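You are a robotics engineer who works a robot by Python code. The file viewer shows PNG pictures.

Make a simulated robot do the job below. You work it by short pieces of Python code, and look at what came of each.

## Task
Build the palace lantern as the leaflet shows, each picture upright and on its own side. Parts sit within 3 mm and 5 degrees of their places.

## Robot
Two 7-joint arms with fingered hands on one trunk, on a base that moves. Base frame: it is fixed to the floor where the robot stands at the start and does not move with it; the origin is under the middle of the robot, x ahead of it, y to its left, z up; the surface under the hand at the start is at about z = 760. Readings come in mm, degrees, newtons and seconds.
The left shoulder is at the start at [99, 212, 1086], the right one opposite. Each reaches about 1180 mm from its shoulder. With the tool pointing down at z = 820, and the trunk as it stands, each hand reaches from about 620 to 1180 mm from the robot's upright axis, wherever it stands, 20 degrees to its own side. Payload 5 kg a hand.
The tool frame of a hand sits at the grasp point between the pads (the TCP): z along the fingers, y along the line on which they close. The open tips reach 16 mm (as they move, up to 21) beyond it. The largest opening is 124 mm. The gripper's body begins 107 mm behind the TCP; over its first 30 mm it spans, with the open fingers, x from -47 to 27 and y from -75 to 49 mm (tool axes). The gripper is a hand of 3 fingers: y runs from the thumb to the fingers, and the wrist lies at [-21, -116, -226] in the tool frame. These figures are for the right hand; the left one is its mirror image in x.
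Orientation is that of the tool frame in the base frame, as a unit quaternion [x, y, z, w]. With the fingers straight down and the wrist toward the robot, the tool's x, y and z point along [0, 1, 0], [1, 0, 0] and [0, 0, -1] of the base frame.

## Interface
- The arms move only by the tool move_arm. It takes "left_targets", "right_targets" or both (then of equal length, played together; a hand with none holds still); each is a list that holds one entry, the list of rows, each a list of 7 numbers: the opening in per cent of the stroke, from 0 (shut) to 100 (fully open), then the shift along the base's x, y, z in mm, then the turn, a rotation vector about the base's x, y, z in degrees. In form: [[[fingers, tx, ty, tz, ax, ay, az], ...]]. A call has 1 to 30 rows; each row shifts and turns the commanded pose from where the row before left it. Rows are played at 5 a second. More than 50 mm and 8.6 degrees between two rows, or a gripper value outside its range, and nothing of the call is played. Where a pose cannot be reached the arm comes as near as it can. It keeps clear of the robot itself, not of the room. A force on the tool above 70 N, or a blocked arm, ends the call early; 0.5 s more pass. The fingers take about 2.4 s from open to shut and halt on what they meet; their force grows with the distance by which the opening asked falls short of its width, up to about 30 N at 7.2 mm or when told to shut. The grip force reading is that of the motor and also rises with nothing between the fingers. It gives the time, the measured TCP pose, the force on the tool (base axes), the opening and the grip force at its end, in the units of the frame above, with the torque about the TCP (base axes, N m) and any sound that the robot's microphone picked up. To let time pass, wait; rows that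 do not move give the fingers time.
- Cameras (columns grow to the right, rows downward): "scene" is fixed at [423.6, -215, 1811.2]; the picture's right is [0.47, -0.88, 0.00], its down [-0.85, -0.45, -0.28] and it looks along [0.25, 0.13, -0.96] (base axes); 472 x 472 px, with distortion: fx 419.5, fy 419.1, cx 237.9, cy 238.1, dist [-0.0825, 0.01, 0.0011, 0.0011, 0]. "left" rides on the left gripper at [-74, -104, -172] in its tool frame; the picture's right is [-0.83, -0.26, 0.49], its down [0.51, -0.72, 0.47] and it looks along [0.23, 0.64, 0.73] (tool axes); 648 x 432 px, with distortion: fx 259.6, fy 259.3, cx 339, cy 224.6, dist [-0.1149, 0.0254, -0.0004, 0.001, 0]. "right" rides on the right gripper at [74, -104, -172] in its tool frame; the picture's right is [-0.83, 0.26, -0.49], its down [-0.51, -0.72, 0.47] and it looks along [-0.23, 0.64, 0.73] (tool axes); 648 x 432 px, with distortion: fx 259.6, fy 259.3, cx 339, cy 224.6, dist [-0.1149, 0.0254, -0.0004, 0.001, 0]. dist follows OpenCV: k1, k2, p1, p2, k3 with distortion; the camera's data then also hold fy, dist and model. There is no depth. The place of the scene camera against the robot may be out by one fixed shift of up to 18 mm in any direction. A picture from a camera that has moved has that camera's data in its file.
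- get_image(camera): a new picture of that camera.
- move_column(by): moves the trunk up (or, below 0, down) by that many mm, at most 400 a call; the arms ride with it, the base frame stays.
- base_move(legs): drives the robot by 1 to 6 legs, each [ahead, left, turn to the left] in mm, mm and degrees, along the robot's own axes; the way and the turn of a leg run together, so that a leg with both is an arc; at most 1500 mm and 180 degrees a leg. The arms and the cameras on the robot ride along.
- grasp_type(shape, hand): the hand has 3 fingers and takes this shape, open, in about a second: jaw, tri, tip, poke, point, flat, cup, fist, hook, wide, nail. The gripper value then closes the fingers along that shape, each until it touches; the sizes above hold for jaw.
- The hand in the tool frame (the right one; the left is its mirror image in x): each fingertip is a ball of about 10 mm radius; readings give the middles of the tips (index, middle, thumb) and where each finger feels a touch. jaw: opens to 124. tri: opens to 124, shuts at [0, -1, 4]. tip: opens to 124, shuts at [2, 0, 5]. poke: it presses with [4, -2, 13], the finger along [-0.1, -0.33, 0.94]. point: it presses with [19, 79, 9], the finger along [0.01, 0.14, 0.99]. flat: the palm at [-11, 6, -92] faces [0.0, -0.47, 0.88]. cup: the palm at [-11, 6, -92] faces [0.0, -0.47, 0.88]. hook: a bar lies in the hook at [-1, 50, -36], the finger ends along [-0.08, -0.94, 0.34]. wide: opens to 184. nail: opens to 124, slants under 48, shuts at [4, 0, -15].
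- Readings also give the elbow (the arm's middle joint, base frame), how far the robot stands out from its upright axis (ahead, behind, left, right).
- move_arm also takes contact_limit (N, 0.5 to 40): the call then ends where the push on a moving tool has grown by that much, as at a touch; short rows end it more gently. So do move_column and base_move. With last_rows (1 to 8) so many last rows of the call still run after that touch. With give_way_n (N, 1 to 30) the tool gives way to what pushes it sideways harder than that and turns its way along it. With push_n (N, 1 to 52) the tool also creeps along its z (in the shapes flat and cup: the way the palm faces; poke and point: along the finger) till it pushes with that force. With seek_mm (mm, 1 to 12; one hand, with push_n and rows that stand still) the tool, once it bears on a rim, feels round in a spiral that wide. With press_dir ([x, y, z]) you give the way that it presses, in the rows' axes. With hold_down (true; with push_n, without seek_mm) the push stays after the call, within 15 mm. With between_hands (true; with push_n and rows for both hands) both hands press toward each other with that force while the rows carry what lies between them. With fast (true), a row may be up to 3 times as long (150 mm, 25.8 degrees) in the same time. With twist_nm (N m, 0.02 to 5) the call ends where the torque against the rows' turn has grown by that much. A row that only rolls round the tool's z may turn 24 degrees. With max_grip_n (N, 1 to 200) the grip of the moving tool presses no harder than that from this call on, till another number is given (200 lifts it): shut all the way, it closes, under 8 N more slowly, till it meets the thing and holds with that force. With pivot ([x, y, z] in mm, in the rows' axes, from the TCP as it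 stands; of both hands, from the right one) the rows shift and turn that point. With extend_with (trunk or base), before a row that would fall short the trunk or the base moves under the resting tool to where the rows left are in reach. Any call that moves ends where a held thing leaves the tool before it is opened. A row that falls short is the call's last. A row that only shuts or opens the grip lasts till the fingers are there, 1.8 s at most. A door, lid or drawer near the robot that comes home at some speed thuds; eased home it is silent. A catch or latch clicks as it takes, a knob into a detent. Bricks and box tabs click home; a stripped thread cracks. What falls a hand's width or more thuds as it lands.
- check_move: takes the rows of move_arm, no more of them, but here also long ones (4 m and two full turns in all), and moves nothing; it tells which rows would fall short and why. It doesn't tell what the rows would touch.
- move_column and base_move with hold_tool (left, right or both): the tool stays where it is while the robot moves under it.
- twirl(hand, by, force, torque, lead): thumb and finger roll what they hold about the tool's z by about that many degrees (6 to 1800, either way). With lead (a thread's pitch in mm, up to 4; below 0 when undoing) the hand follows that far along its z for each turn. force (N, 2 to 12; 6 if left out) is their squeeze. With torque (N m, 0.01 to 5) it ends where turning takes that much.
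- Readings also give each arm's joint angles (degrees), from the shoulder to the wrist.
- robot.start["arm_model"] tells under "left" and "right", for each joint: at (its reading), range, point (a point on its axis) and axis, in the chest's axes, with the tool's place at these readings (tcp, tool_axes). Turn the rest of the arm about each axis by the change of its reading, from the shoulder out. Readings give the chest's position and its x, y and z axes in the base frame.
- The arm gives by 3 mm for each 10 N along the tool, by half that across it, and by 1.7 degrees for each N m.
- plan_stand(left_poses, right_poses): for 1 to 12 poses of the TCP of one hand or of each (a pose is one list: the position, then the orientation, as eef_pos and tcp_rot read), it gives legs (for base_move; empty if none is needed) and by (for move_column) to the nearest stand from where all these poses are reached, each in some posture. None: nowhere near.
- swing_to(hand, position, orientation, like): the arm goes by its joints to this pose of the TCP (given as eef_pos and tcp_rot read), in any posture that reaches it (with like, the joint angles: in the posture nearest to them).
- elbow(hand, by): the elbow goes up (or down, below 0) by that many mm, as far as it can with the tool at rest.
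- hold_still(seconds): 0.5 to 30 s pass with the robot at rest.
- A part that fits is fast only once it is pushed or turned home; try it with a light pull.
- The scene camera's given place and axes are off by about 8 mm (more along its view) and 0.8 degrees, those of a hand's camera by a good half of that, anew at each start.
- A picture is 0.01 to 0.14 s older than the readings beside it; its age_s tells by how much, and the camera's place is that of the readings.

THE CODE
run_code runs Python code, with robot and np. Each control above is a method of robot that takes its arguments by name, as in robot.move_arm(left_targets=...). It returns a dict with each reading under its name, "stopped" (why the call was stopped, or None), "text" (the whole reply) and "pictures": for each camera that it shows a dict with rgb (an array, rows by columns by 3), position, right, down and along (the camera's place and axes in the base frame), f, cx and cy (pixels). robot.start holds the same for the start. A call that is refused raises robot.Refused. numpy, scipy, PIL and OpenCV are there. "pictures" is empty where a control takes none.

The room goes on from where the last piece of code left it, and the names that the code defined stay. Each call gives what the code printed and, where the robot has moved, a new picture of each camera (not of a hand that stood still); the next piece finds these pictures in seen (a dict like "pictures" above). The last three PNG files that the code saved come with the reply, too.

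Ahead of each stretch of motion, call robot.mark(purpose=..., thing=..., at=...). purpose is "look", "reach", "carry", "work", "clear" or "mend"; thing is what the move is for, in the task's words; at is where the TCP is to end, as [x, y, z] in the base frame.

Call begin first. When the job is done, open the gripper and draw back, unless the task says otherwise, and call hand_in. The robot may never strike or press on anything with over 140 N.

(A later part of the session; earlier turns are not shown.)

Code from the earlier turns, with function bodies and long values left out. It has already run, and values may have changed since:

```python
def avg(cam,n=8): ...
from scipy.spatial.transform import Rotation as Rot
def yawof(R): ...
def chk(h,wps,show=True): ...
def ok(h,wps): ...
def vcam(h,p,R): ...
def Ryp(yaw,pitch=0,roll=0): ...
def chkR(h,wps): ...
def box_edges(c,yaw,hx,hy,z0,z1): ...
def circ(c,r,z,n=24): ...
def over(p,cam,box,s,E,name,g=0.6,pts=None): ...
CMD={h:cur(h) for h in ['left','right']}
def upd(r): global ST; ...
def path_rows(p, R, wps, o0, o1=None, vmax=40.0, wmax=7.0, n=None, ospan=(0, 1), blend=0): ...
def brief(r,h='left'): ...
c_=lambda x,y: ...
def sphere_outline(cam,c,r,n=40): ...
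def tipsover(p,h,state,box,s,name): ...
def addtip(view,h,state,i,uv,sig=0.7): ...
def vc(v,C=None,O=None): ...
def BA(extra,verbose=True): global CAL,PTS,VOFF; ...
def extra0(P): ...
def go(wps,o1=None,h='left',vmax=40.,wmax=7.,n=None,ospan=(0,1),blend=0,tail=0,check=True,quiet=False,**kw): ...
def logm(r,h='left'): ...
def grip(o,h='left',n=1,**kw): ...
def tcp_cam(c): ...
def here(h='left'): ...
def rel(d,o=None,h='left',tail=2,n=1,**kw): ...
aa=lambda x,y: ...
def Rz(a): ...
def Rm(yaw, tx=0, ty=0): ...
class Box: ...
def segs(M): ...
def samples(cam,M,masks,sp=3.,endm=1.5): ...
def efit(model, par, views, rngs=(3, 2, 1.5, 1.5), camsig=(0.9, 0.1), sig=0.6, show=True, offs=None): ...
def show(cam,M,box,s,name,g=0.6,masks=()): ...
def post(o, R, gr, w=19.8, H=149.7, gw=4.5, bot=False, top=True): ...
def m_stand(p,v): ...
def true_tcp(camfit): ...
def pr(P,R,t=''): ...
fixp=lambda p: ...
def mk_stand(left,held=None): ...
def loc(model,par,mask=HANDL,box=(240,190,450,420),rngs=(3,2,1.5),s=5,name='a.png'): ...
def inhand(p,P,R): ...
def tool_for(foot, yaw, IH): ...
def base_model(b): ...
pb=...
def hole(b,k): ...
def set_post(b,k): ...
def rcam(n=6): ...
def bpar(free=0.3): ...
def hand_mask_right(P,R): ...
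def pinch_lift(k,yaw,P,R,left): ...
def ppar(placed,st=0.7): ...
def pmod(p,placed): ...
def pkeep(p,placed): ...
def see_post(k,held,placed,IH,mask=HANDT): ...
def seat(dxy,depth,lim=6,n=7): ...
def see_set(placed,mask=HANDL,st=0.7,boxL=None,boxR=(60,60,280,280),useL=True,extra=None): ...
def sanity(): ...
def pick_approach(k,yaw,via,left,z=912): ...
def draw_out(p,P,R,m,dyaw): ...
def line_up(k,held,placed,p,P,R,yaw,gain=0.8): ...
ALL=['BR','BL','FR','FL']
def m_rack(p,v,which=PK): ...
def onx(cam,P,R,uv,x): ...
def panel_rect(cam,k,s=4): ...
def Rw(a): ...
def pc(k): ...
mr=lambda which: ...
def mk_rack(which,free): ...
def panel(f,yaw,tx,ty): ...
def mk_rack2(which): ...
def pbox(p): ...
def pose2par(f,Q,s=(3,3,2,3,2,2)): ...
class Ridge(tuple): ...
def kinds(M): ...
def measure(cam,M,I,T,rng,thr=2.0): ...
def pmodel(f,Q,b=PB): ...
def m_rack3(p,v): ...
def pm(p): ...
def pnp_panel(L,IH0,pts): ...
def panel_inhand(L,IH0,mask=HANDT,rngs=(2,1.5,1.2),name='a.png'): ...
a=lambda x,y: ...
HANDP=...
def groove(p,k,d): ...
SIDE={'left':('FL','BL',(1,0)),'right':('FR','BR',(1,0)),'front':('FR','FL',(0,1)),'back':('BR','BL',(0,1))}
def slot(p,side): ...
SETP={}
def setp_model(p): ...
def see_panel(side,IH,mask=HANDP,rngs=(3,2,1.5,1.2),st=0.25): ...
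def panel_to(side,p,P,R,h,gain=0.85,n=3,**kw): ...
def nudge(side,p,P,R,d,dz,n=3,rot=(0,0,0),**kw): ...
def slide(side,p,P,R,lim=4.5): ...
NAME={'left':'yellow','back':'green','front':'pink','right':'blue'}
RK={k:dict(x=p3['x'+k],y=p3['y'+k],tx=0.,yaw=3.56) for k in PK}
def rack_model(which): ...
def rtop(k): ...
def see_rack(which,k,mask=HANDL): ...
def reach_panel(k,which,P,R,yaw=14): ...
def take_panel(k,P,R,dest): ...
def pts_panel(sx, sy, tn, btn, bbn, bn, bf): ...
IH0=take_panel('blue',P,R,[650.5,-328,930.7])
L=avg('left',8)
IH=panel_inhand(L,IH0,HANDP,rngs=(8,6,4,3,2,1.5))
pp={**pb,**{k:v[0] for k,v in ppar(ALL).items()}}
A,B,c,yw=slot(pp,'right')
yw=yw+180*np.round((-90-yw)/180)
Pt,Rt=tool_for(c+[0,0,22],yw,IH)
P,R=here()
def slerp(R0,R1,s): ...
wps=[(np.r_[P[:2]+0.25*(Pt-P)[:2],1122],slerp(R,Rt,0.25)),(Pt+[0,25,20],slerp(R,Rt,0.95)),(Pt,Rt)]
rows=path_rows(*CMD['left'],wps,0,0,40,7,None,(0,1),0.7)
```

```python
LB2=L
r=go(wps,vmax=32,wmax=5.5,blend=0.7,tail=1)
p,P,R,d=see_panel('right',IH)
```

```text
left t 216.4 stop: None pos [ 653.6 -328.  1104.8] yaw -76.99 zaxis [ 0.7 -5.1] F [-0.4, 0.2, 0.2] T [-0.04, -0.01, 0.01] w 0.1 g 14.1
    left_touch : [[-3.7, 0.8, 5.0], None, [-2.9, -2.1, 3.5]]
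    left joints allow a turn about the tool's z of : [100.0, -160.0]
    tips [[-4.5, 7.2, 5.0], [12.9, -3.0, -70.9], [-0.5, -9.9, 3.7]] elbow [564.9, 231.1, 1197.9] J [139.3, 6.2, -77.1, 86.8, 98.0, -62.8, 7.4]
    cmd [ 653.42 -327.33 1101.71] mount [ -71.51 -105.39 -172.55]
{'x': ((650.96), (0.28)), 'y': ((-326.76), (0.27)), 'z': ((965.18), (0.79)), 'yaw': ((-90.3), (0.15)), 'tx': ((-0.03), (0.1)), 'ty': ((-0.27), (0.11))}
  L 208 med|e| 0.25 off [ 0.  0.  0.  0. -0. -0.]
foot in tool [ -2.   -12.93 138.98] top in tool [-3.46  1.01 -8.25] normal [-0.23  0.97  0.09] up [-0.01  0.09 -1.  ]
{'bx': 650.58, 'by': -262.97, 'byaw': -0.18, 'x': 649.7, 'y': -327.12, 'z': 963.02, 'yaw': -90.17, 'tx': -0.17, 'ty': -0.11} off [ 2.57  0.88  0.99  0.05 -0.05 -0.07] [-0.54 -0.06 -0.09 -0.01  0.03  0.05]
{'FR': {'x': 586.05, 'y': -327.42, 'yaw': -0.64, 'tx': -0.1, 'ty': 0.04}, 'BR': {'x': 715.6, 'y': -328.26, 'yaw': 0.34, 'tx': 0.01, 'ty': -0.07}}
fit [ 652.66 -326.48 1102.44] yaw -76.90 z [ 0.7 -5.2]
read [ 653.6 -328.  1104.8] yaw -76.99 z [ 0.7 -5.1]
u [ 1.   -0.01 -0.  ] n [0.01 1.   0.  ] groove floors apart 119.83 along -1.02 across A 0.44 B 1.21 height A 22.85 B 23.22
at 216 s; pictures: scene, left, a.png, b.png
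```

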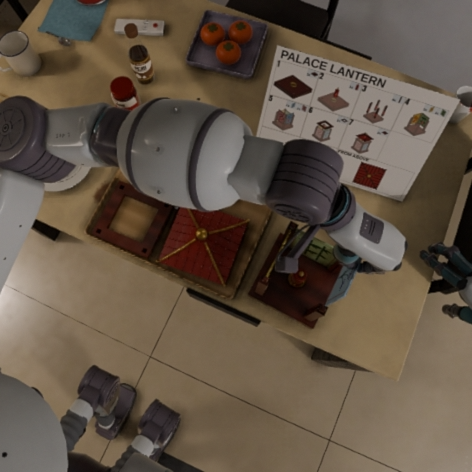

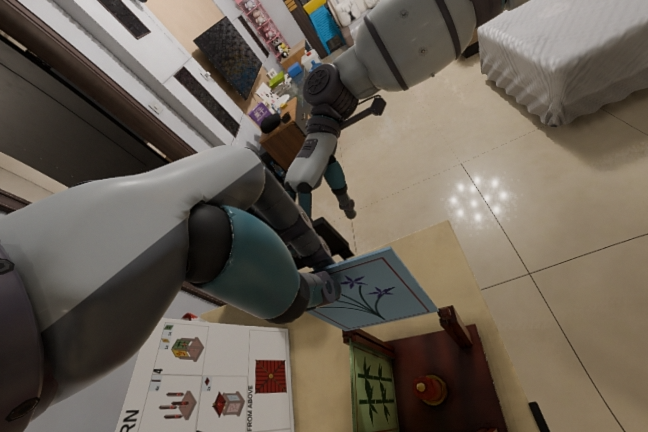

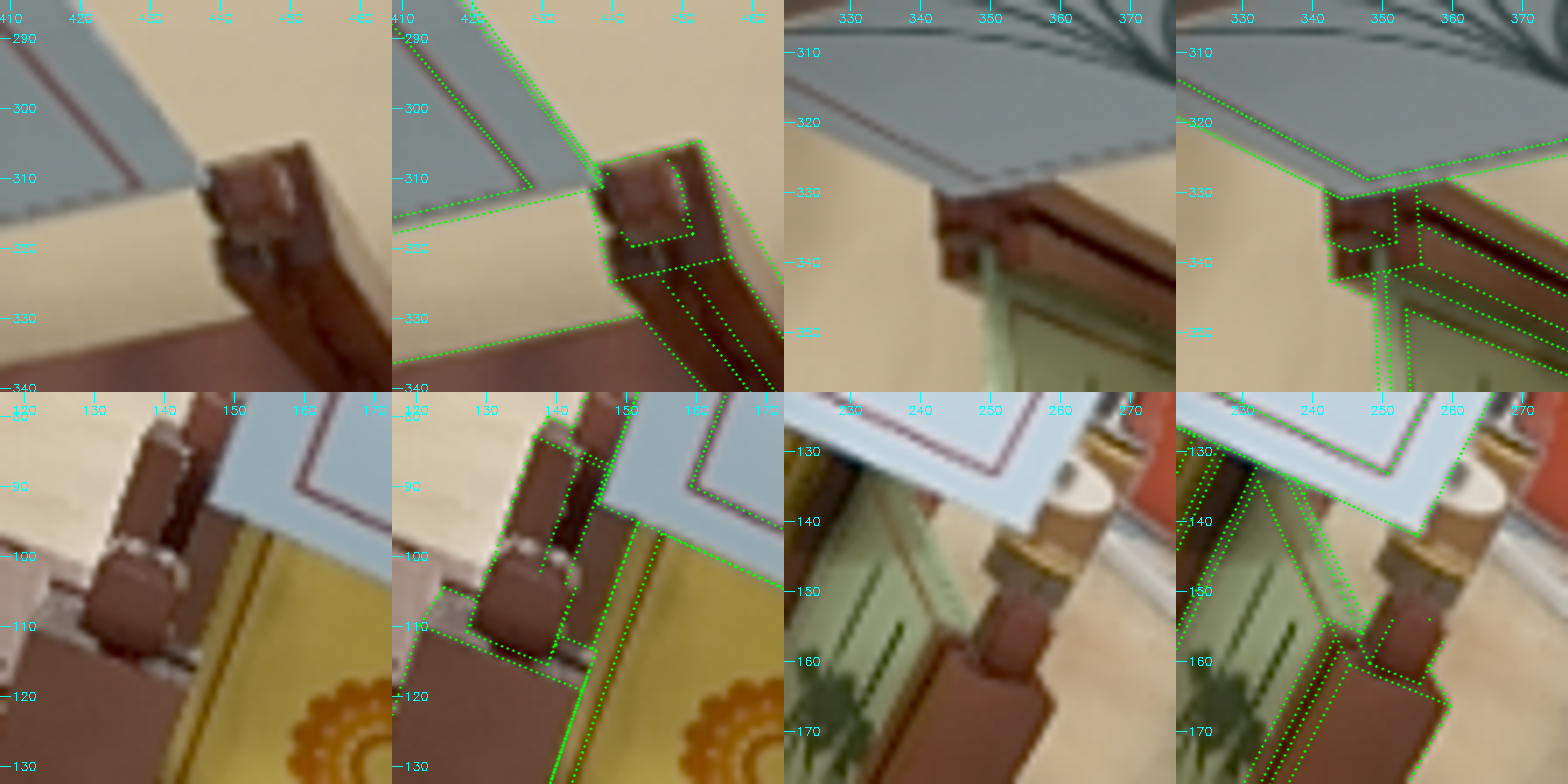

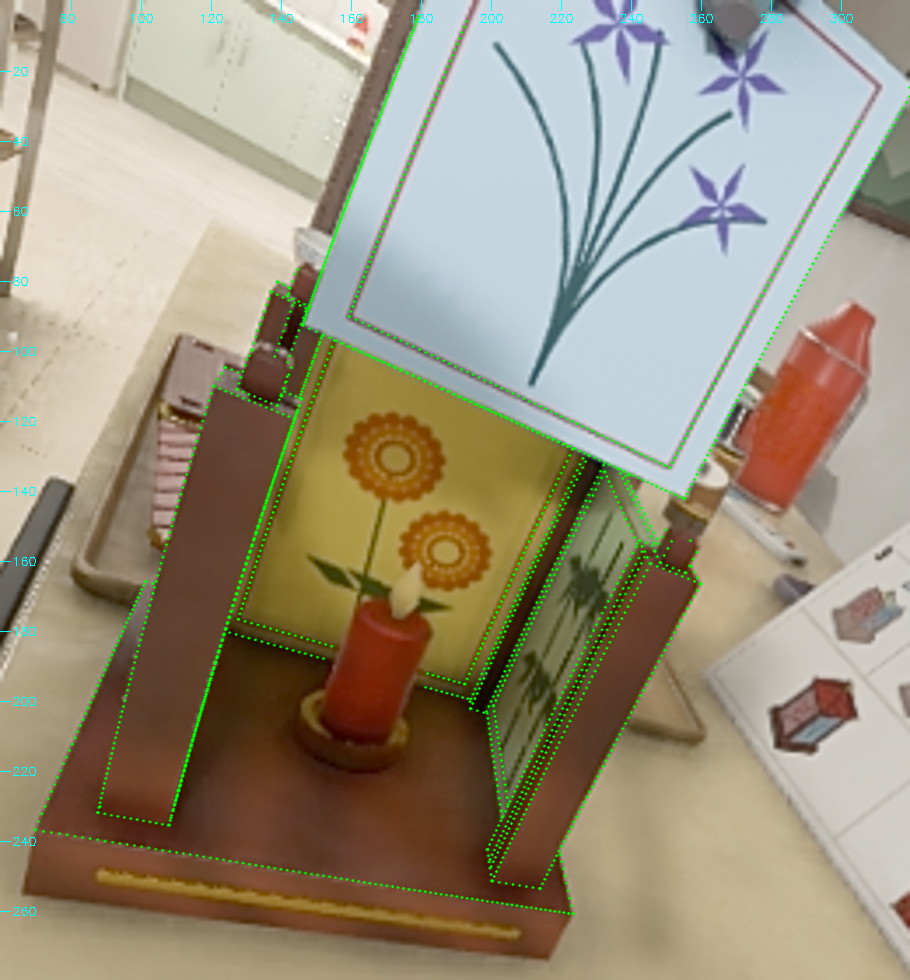

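```python
p,P,R,d=nudge('right',p,P,R,(1.0,-0.8),-19,n=5,rot=(0,0,-0.3),contact_limit=2.5)
```

```text
stop None [-0.3, -0.1, -0.9] None
{'x': ((650.26), (0.28)), 'y': ((-329.98), (0.28)), 'z': ((940.9), (0.78)), 'yaw': ((-90.27), (0.15)), 'tx': ((-0.35), (0.1)), 'ty': ((-0.3), (0.11))}
  L 209 med|e| 0.19 off [-0. -0. -0.  0. -0.  0.]
foot in tool [ -1.08 -12.51 139.75] top in tool [-3.61  1.29 -7.48] normal [-0.22  0.97  0.09] up [-0.02  0.09 -1.  ]
{'bx': 650.54, 'by': -262.97, 'byaw': -0.23, 'x': 649.87, 'y': -329.05, 'z': 941.67, 'yaw': -90.27, 'tx': -0.47, 'ty': -0.06} off [ 0.95  0.95 -0.57  0.06 -0.16 -0.09] [-0.13  0.31 -0.37 -0.01  0.02  0.09]
{'FR': {'x': 585.92, 'y': -327.3, 'yaw': -0.65, 'tx': -0.25, 'ty': 0.14}, 'BR': {'x': 715.64, 'y': -328.37, 'yaw': 0.46, 'tx': 0.08, 'ty': 0.03}}
fit [ 652.35 -328.43 1080.95] yaw -77.39 z [ 0.63 -5.27]
read [ 653.4 -328.7 1082.7] yaw -77.45 z [ 0.69 -5.22]
u [ 1.   -0.01 -0.  ] n [0.01 1.   0.  ] groove floors apart 120.59 along -0.66 across A -1.78 B -0.97 height A 1.17 B 2.18
at 218 s; pictures: scene, left, a.png, b.png
```

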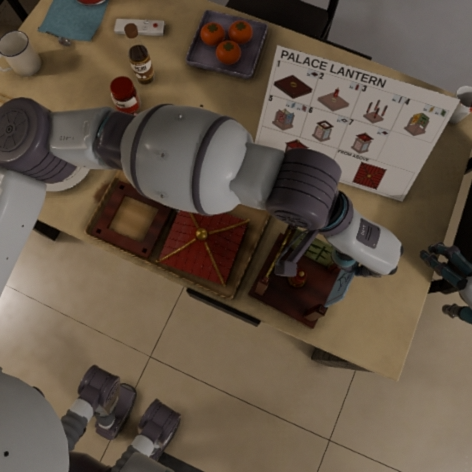

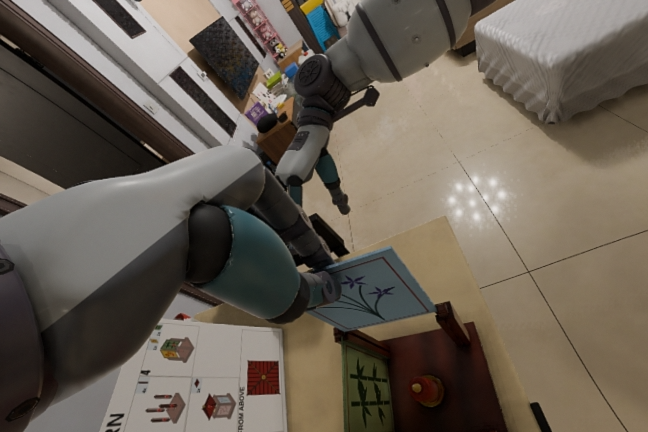

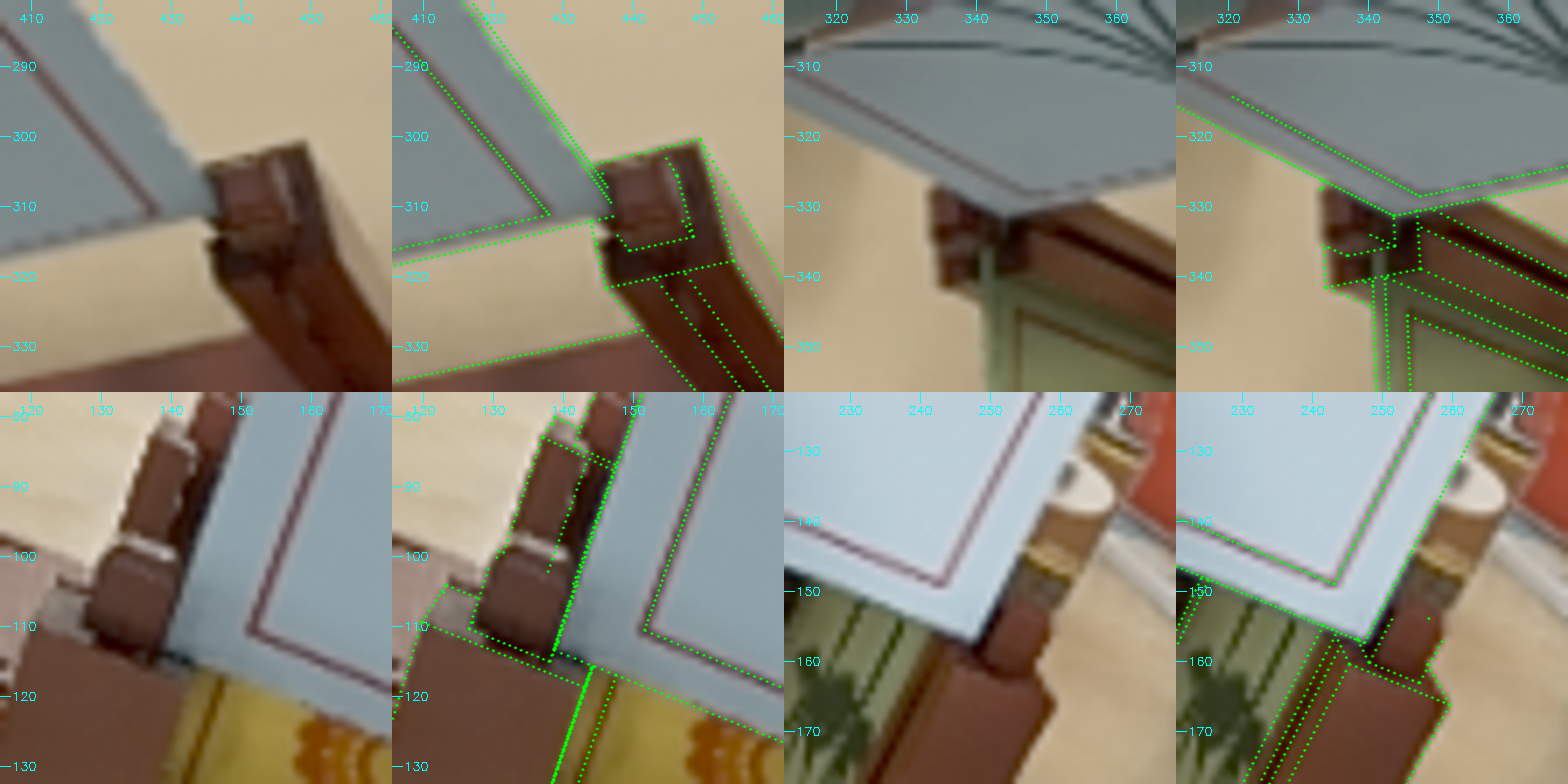

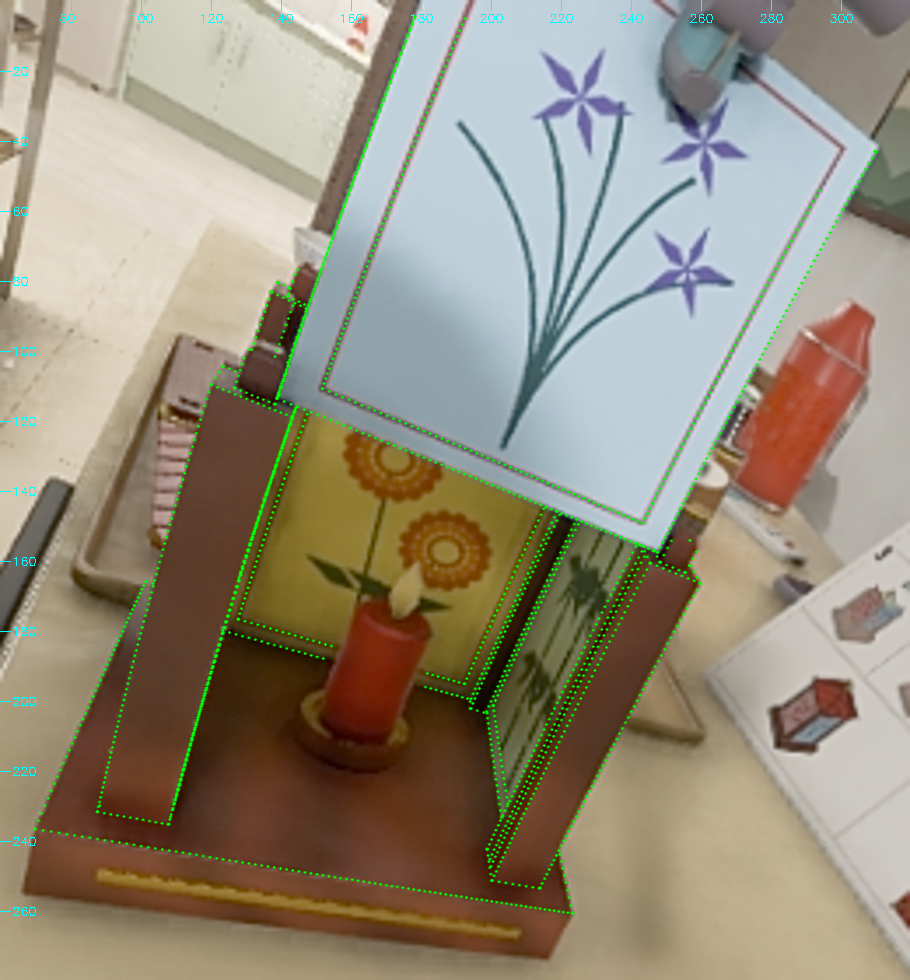

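```python
IH=inhand(p,P,R)
r=upd(robot.move_arm(left_targets=[[[0.,0.4,1.3,0.3,0,0,-0.25],[0.,0,0,0,0,0,0],[0.,0,0,0,0,0,0]]])); print(r['left_wrist_force'])
p,P,R,d=see_panel('right',IH)
```

```text
[-0.1, -0.2, -0.7]
{'x': ((650.93), (0.28)), 'y': ((-327.67), (0.28)), 'z': ((942.28), (0.78)), 'yaw': ((-90.21), (0.16)), 'tx': ((-0.29), (0.1)), 'ty': ((-0.16), (0.11))}
  L 208 med|e| 0.24 off [-0. -0. -0.  0. -0.  0.]
foot in tool [ -1.54 -12.58 139.24] top in tool [-3.75  0.95 -8.02] normal [-0.22  0.97  0.09] up [-0.01  0.09 -1.  ]
{'bx': 650.55, 'by': -262.89, 'byaw': -0.24, 'x': 650.32, 'y': -327.61, 'z': 941.54, 'yaw': -90.01, 'tx': -0.49, 'ty': 0.14} off [ 1.84  0.9   0.08  0.05 -0.15 -0.1 ] [-0.47  0.09 -0.25 -0.06  0.03  0.08]
{'FR': {'x': 586.05, 'y': -327.33, 'yaw': -0.65, 'tx': -0.18, 'ty': 0.16}, 'BR': {'x': 715.58, 'y': -328.43, 'yaw': 0.3, 'tx': 0.06, 'ty': 0.05}}
fit [ 652.81 -326.51 1080.91] yaw -77.41 z [ 0.64 -5.27]
read [ 654.  -328.3 1082.2] yaw -77.45 z [ 0.69 -5.22]
u [ 1.   -0.01 -0.  ] n [0.01 1.   0.  ] groove floors apart 120.15 along -0.34 across A -0.63 B 0.74 height A 1.03 B 2.06
at 219 s; pictures: scene, a.png, b.png
```

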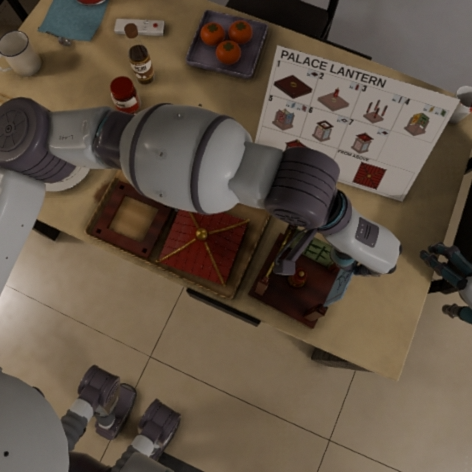

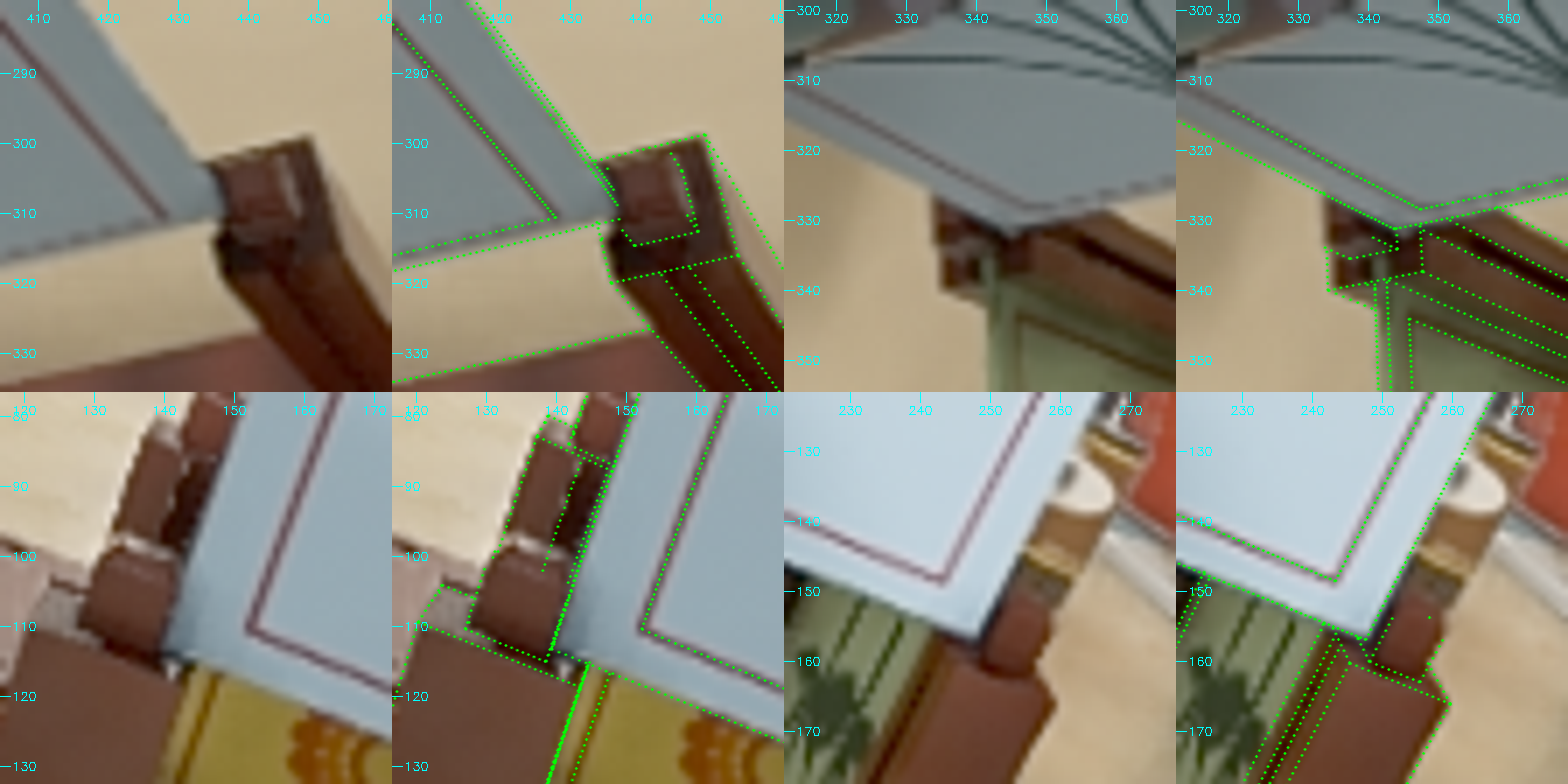

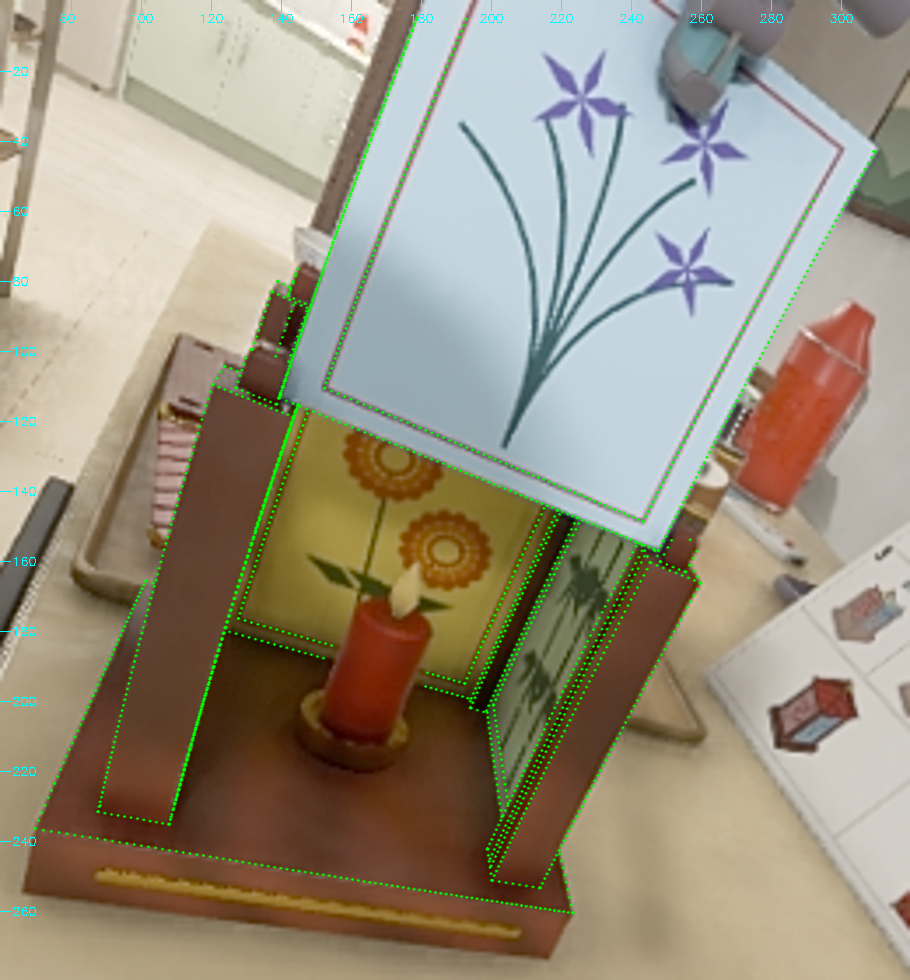

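```python
p,P,R,d=nudge('right',p,P,R,(0,0),-7,n=5,rot=(0,0,-0.35),contact_limit=2)
```

```text
stop None [0.2, -0.5, -1.2] None
{'x': ((651.27), (0.28)), 'y': ((-327.1), (0.28)), 'z': ((935.93), (0.78)), 'yaw': ((-90.71), (0.16)), 'tx': ((-0.22), (0.1)), 'ty': ((-0.48), (0.11))}
  L 206 med|e| 0.22 off [-0. -0. -0.  0. -0.  0.]
foot in tool [ -1.73 -13.12 139.34] top in tool [-3.67  1.1  -7.86] normal [-0.22  0.97  0.1 ] up [-0.01  0.1  -1.  ]
{'bx': 650.55, 'by': -262.87, 'byaw': -0.25, 'x': 650.4, 'y': -327.95, 'z': 935.25, 'yaw': -90.61, 'tx': -0.36, 'ty': -0.2} off [ 1.82  0.35  0.61  0.12 -0.15 -0.15] [-0.6   0.01 -0.21 -0.06  0.04  0.06]
{'FR': {'x': 586.07, 'y': -327.36, 'yaw': -0.73, 'tx': -0.12, 'ty': 0.18}, 'BR': {'x': 715.55, 'y': -328.39, 'yaw': 0.22, 'tx': 0.05, 'ty': 0.11}}
fit [ 653.18 -327.61 1074.74] yaw -77.88 z [ 0.65 -5.27]
read [ 653.2 -328.1 1077.4] yaw -78.03 z [ 0.54 -5.12]
u [ 1.   -0.01 -0.  ] n [0.01 1.   0.  ] groove floors apart 119.93 along -0.31 across A -0.37 B -0.43 height A -5.11 B -4.36
at 221 s; pictures: scene, left, a.png, b.png
```

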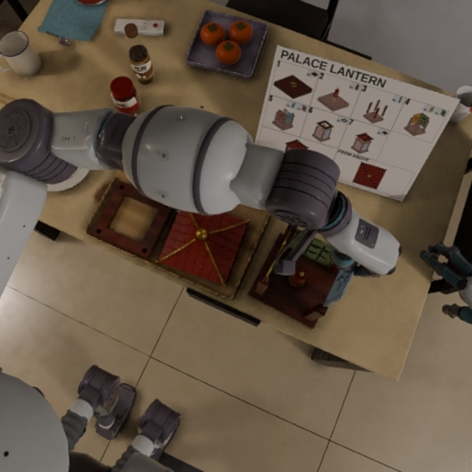

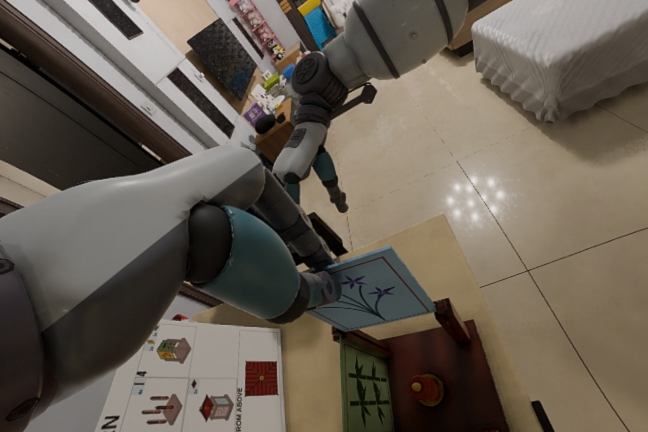

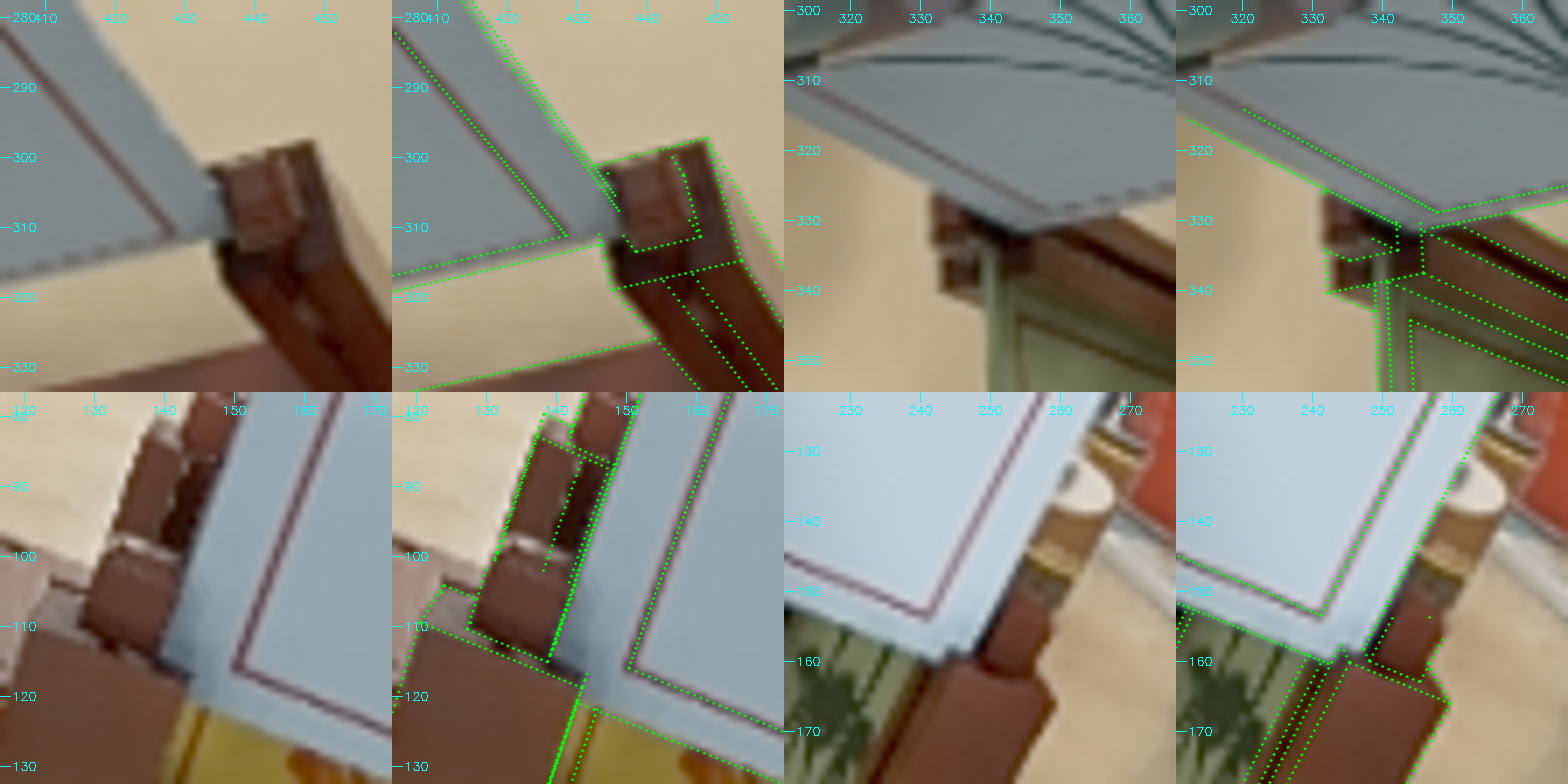

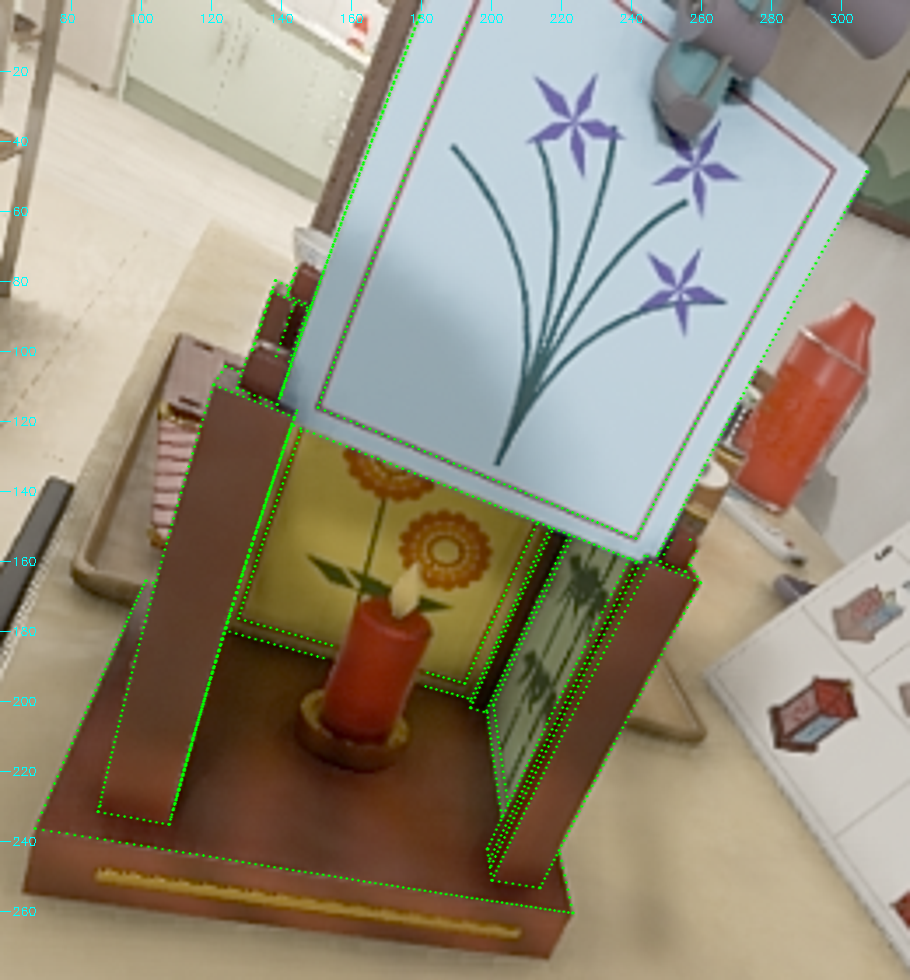

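```python
IH=slide('right',p,P,R)
p,P,R,d=see_panel('right',IH)
```

```text
left t 228.0 stop: None pos [ 656.6 -326.7  929.7] yaw -77.89 zaxis [ 0.22 -5.39] F [-0.8, -1.0, 2.3] T [-0.01, 0.0, -0.01] w 0.1 g 14.1
    left_mean force : [-0.55, 0.04, 1.77]
    left_touch : [[-3.4, 0.9, 4.8], None, [-2.9, -2.2, 3.8]]
    right_mean force : [-0.21, 0.12, 0.34]
    left joints allow a turn about the tool's z of : [140.0, -170.0]
    tips [[-4.5, 7.2, 5.0], [12.9, -3.0, -70.9], [-0.5, -9.9, 3.7]] elbow [577.5, 246.9, 1109.0] J [128.9, 8.4, -85.8, 93.1, 88.0, -52.4, 8.7]
{'x': ((650.91), (0.58)), 'y': ((-327.55), (0.38)), 'z': ((787.71), (1.11)), 'yaw': ((-90.79), (0.22)), 'tx': ((0.51), (0.22)), 'ty': ((-0.35), (0.16))}
  L 149 med|e| 0.19 off [-0. -0. -0.  0. -0.  0.]
foot in tool [ -1.56 -11.79 141.99] top in tool [-3.23  3.04 -5.16] normal [-0.22  0.97  0.1 ] up [-0.01  0.1  -0.99]
{'bx': 650.79, 'by': -262.77, 'byaw': -0.2, 'x': 650.82, 'y': -328.11, 'z': 789.97, 'yaw': -90.12, 'tx': 0.23, 'ty': 0.37} off [ 0.31  0.14  1.95  0.11 -0.03 -0.03] [-1.05 -0.29  0.68  0.01  0.03 -0.  ]
{'FR': {'x': 586.03, 'y': -327.58, 'yaw': 0.23, 'tx': -0.04, 'ty': 0.17}, 'BR': {'x': 715.36, 'y': -328.33, 'yaw': -0.81, 'tx': -0.06, 'ty': 0.25}}
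fit [ 655.2  -326.81  928.78] yaw -77.88 z [ 0.06 -5.51]
read [ 656.6 -326.7  929.7] yaw -77.89 z [ 0.22 -5.39]
u [ 1. -0. -0.] n [0. 1. 0.] groove floors apart 119.28 along 0.28 across A -0.89 B -0.65 height A -149.77 B -150.24
at 228 s; pictures: scene, left, a.png, b.png
```

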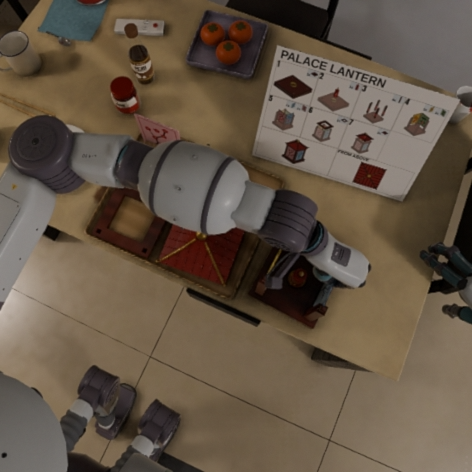

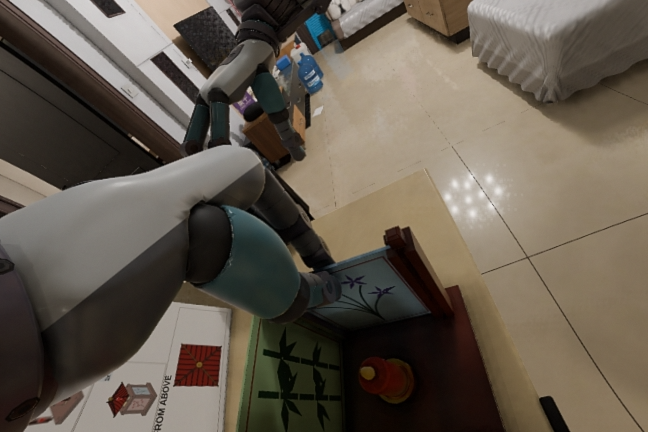

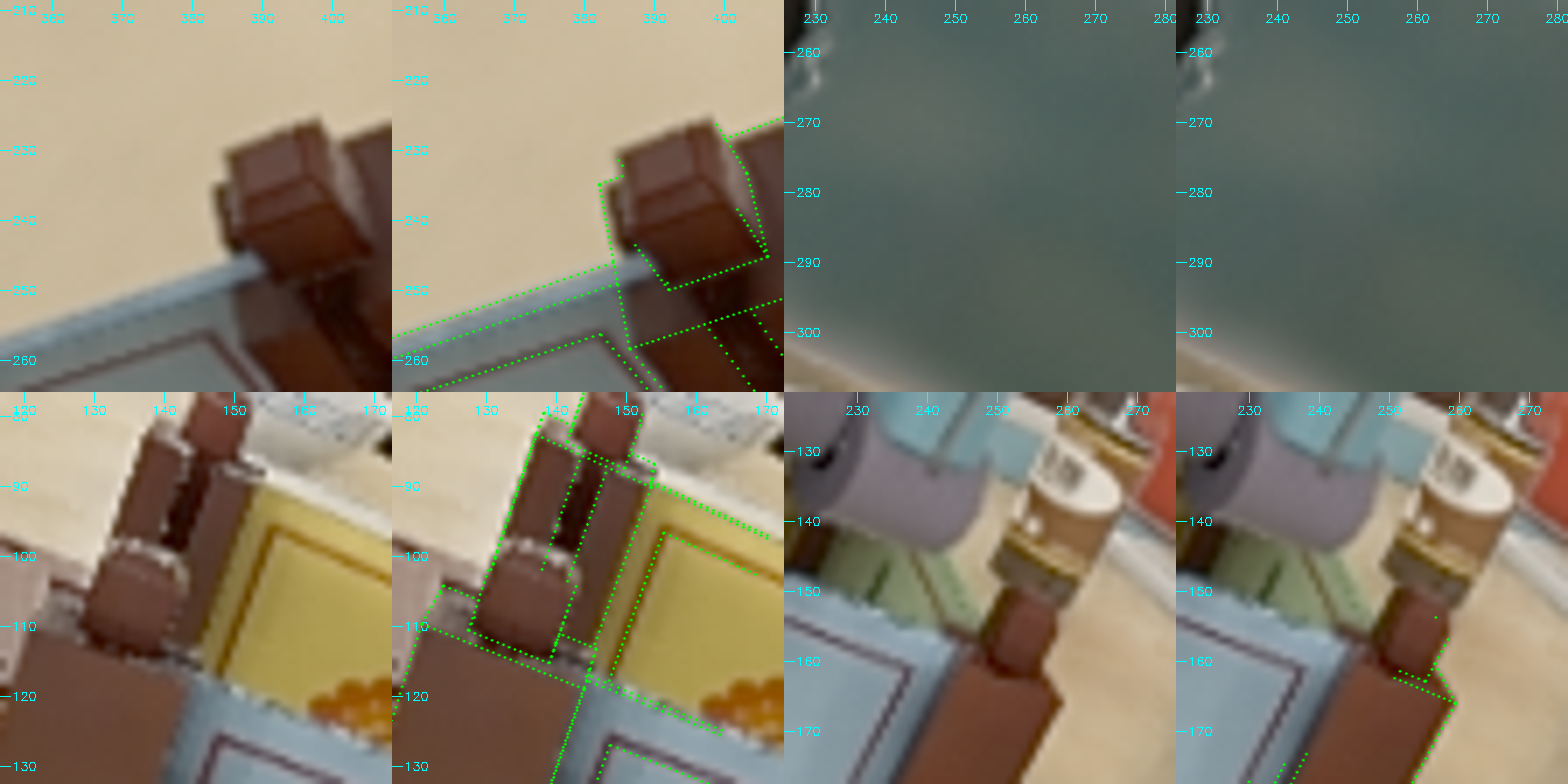

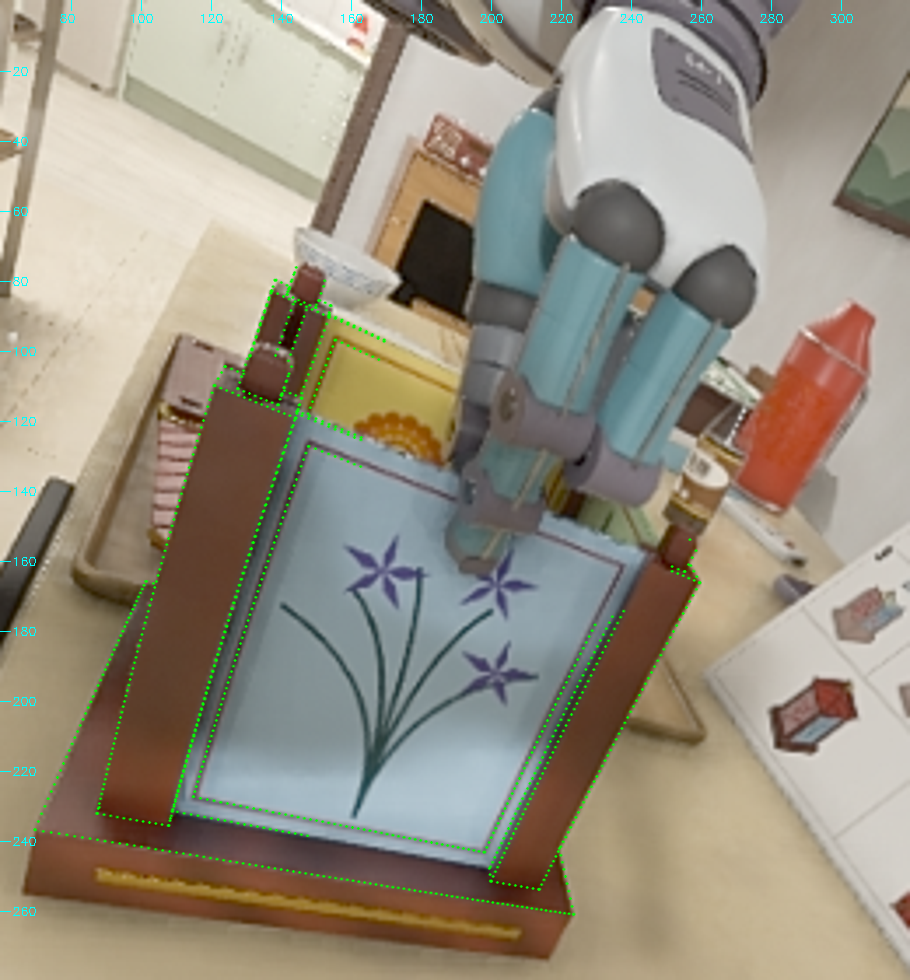

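```python
robot.mark(purpose='clear',thing='blue panel',at=(P+[0,0,45]).tolist())
SETP['right']=1
grip(14,n=2)
P,R=reach_panel('pink',['pink'],P,R)
```

```text
left t 229.9 stop: None pos [ 656.5 -326.8  929. ] yaw -77.89 zaxis [ 0.22 -5.39] F [-0.1, 0.1, 0.5] T [0.01, -0.01, 0.02] w 20.2 g 0.0
    left_mean force : [-0.15, -0.06, 0.89]
    right_mean force : [0.13, -0.01, -0.12]
    left joints allow a turn about the tool's z of : [140.0, -170.0]
    tips [[-1.8, 19.1, 5.4], [13.3, -4.4, -57.2], [0.7, -20.5, 3.5]] elbow [578.5, 249.5, 1105.9] J [128.8, 8.5, -85.9, 93.2, 87.9, -52.3, 8.8]
[-0.33 -0.58  0.02]
[ 2.61 -1.72 -1.04]
{'xpink': ((805.52), (0.38)), 'ypink': ((201.07), (0.29)), 'txpink': ((1.06), (0.21))}
  L 100 med|e| 0.17 off [-1.13  0.15  0.46  0.02 -0.06  0.05]
fit [812.83 202.96 937.6 ] yaw 14.00 z [-0.23  0.22]
cam [812.56 201.55 937.28] yaw 14.01 z [-0.25  0.14]
read [813.2 202.4 937.2] yaw 13.90 z [-0.18  0.14]
pink top in tool [-0.66 -4.79 21.33]
left t 237.0 stop: None pos [809.4 204.1 908.3] yaw 13.90 zaxis [-0.18  0.14] F [0.2, 0.3, 0.4] T [0.01, 0.01, 0.01] w 14.9 g 0.1
    left joints allow a turn about the tool's z of : [220.0, -130.0]
    tips [[-2.1, 16.8, 5.2], [12.2, -3.8, -56.3], [0.4, -16.9, 2.5]] elbow [431.8, 555.3, 1140.3] J [137.2, 49.8, -97.4, 108.7, 61.3, -78.5, 76.4]
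    cmd [810.26 203.59 907.27] mount [ -72.27 -102.5  -171.68]
{'xpink': ((805.64), (0.38)), 'ypink': ((201.03), (0.29)), 'txpink': ((1.13), (0.2))}
  L 140 med|e| 0.14 off [-0.11  0.94  0.   -0.05 -0.04  0.09]
fit [809.92 205.05 907.12] yaw 13.96 z [-0.2   0.17]
cam [810.83 204.45 907.44] yaw 13.99 z [-0.14  0.08]
read [809.4 204.1 908.3] yaw 13.90 z [-0.18  0.14]
pink top in tool [-3.36 -2.27 -9.16]
at 237 s; pictures: scene, left, a.png
```

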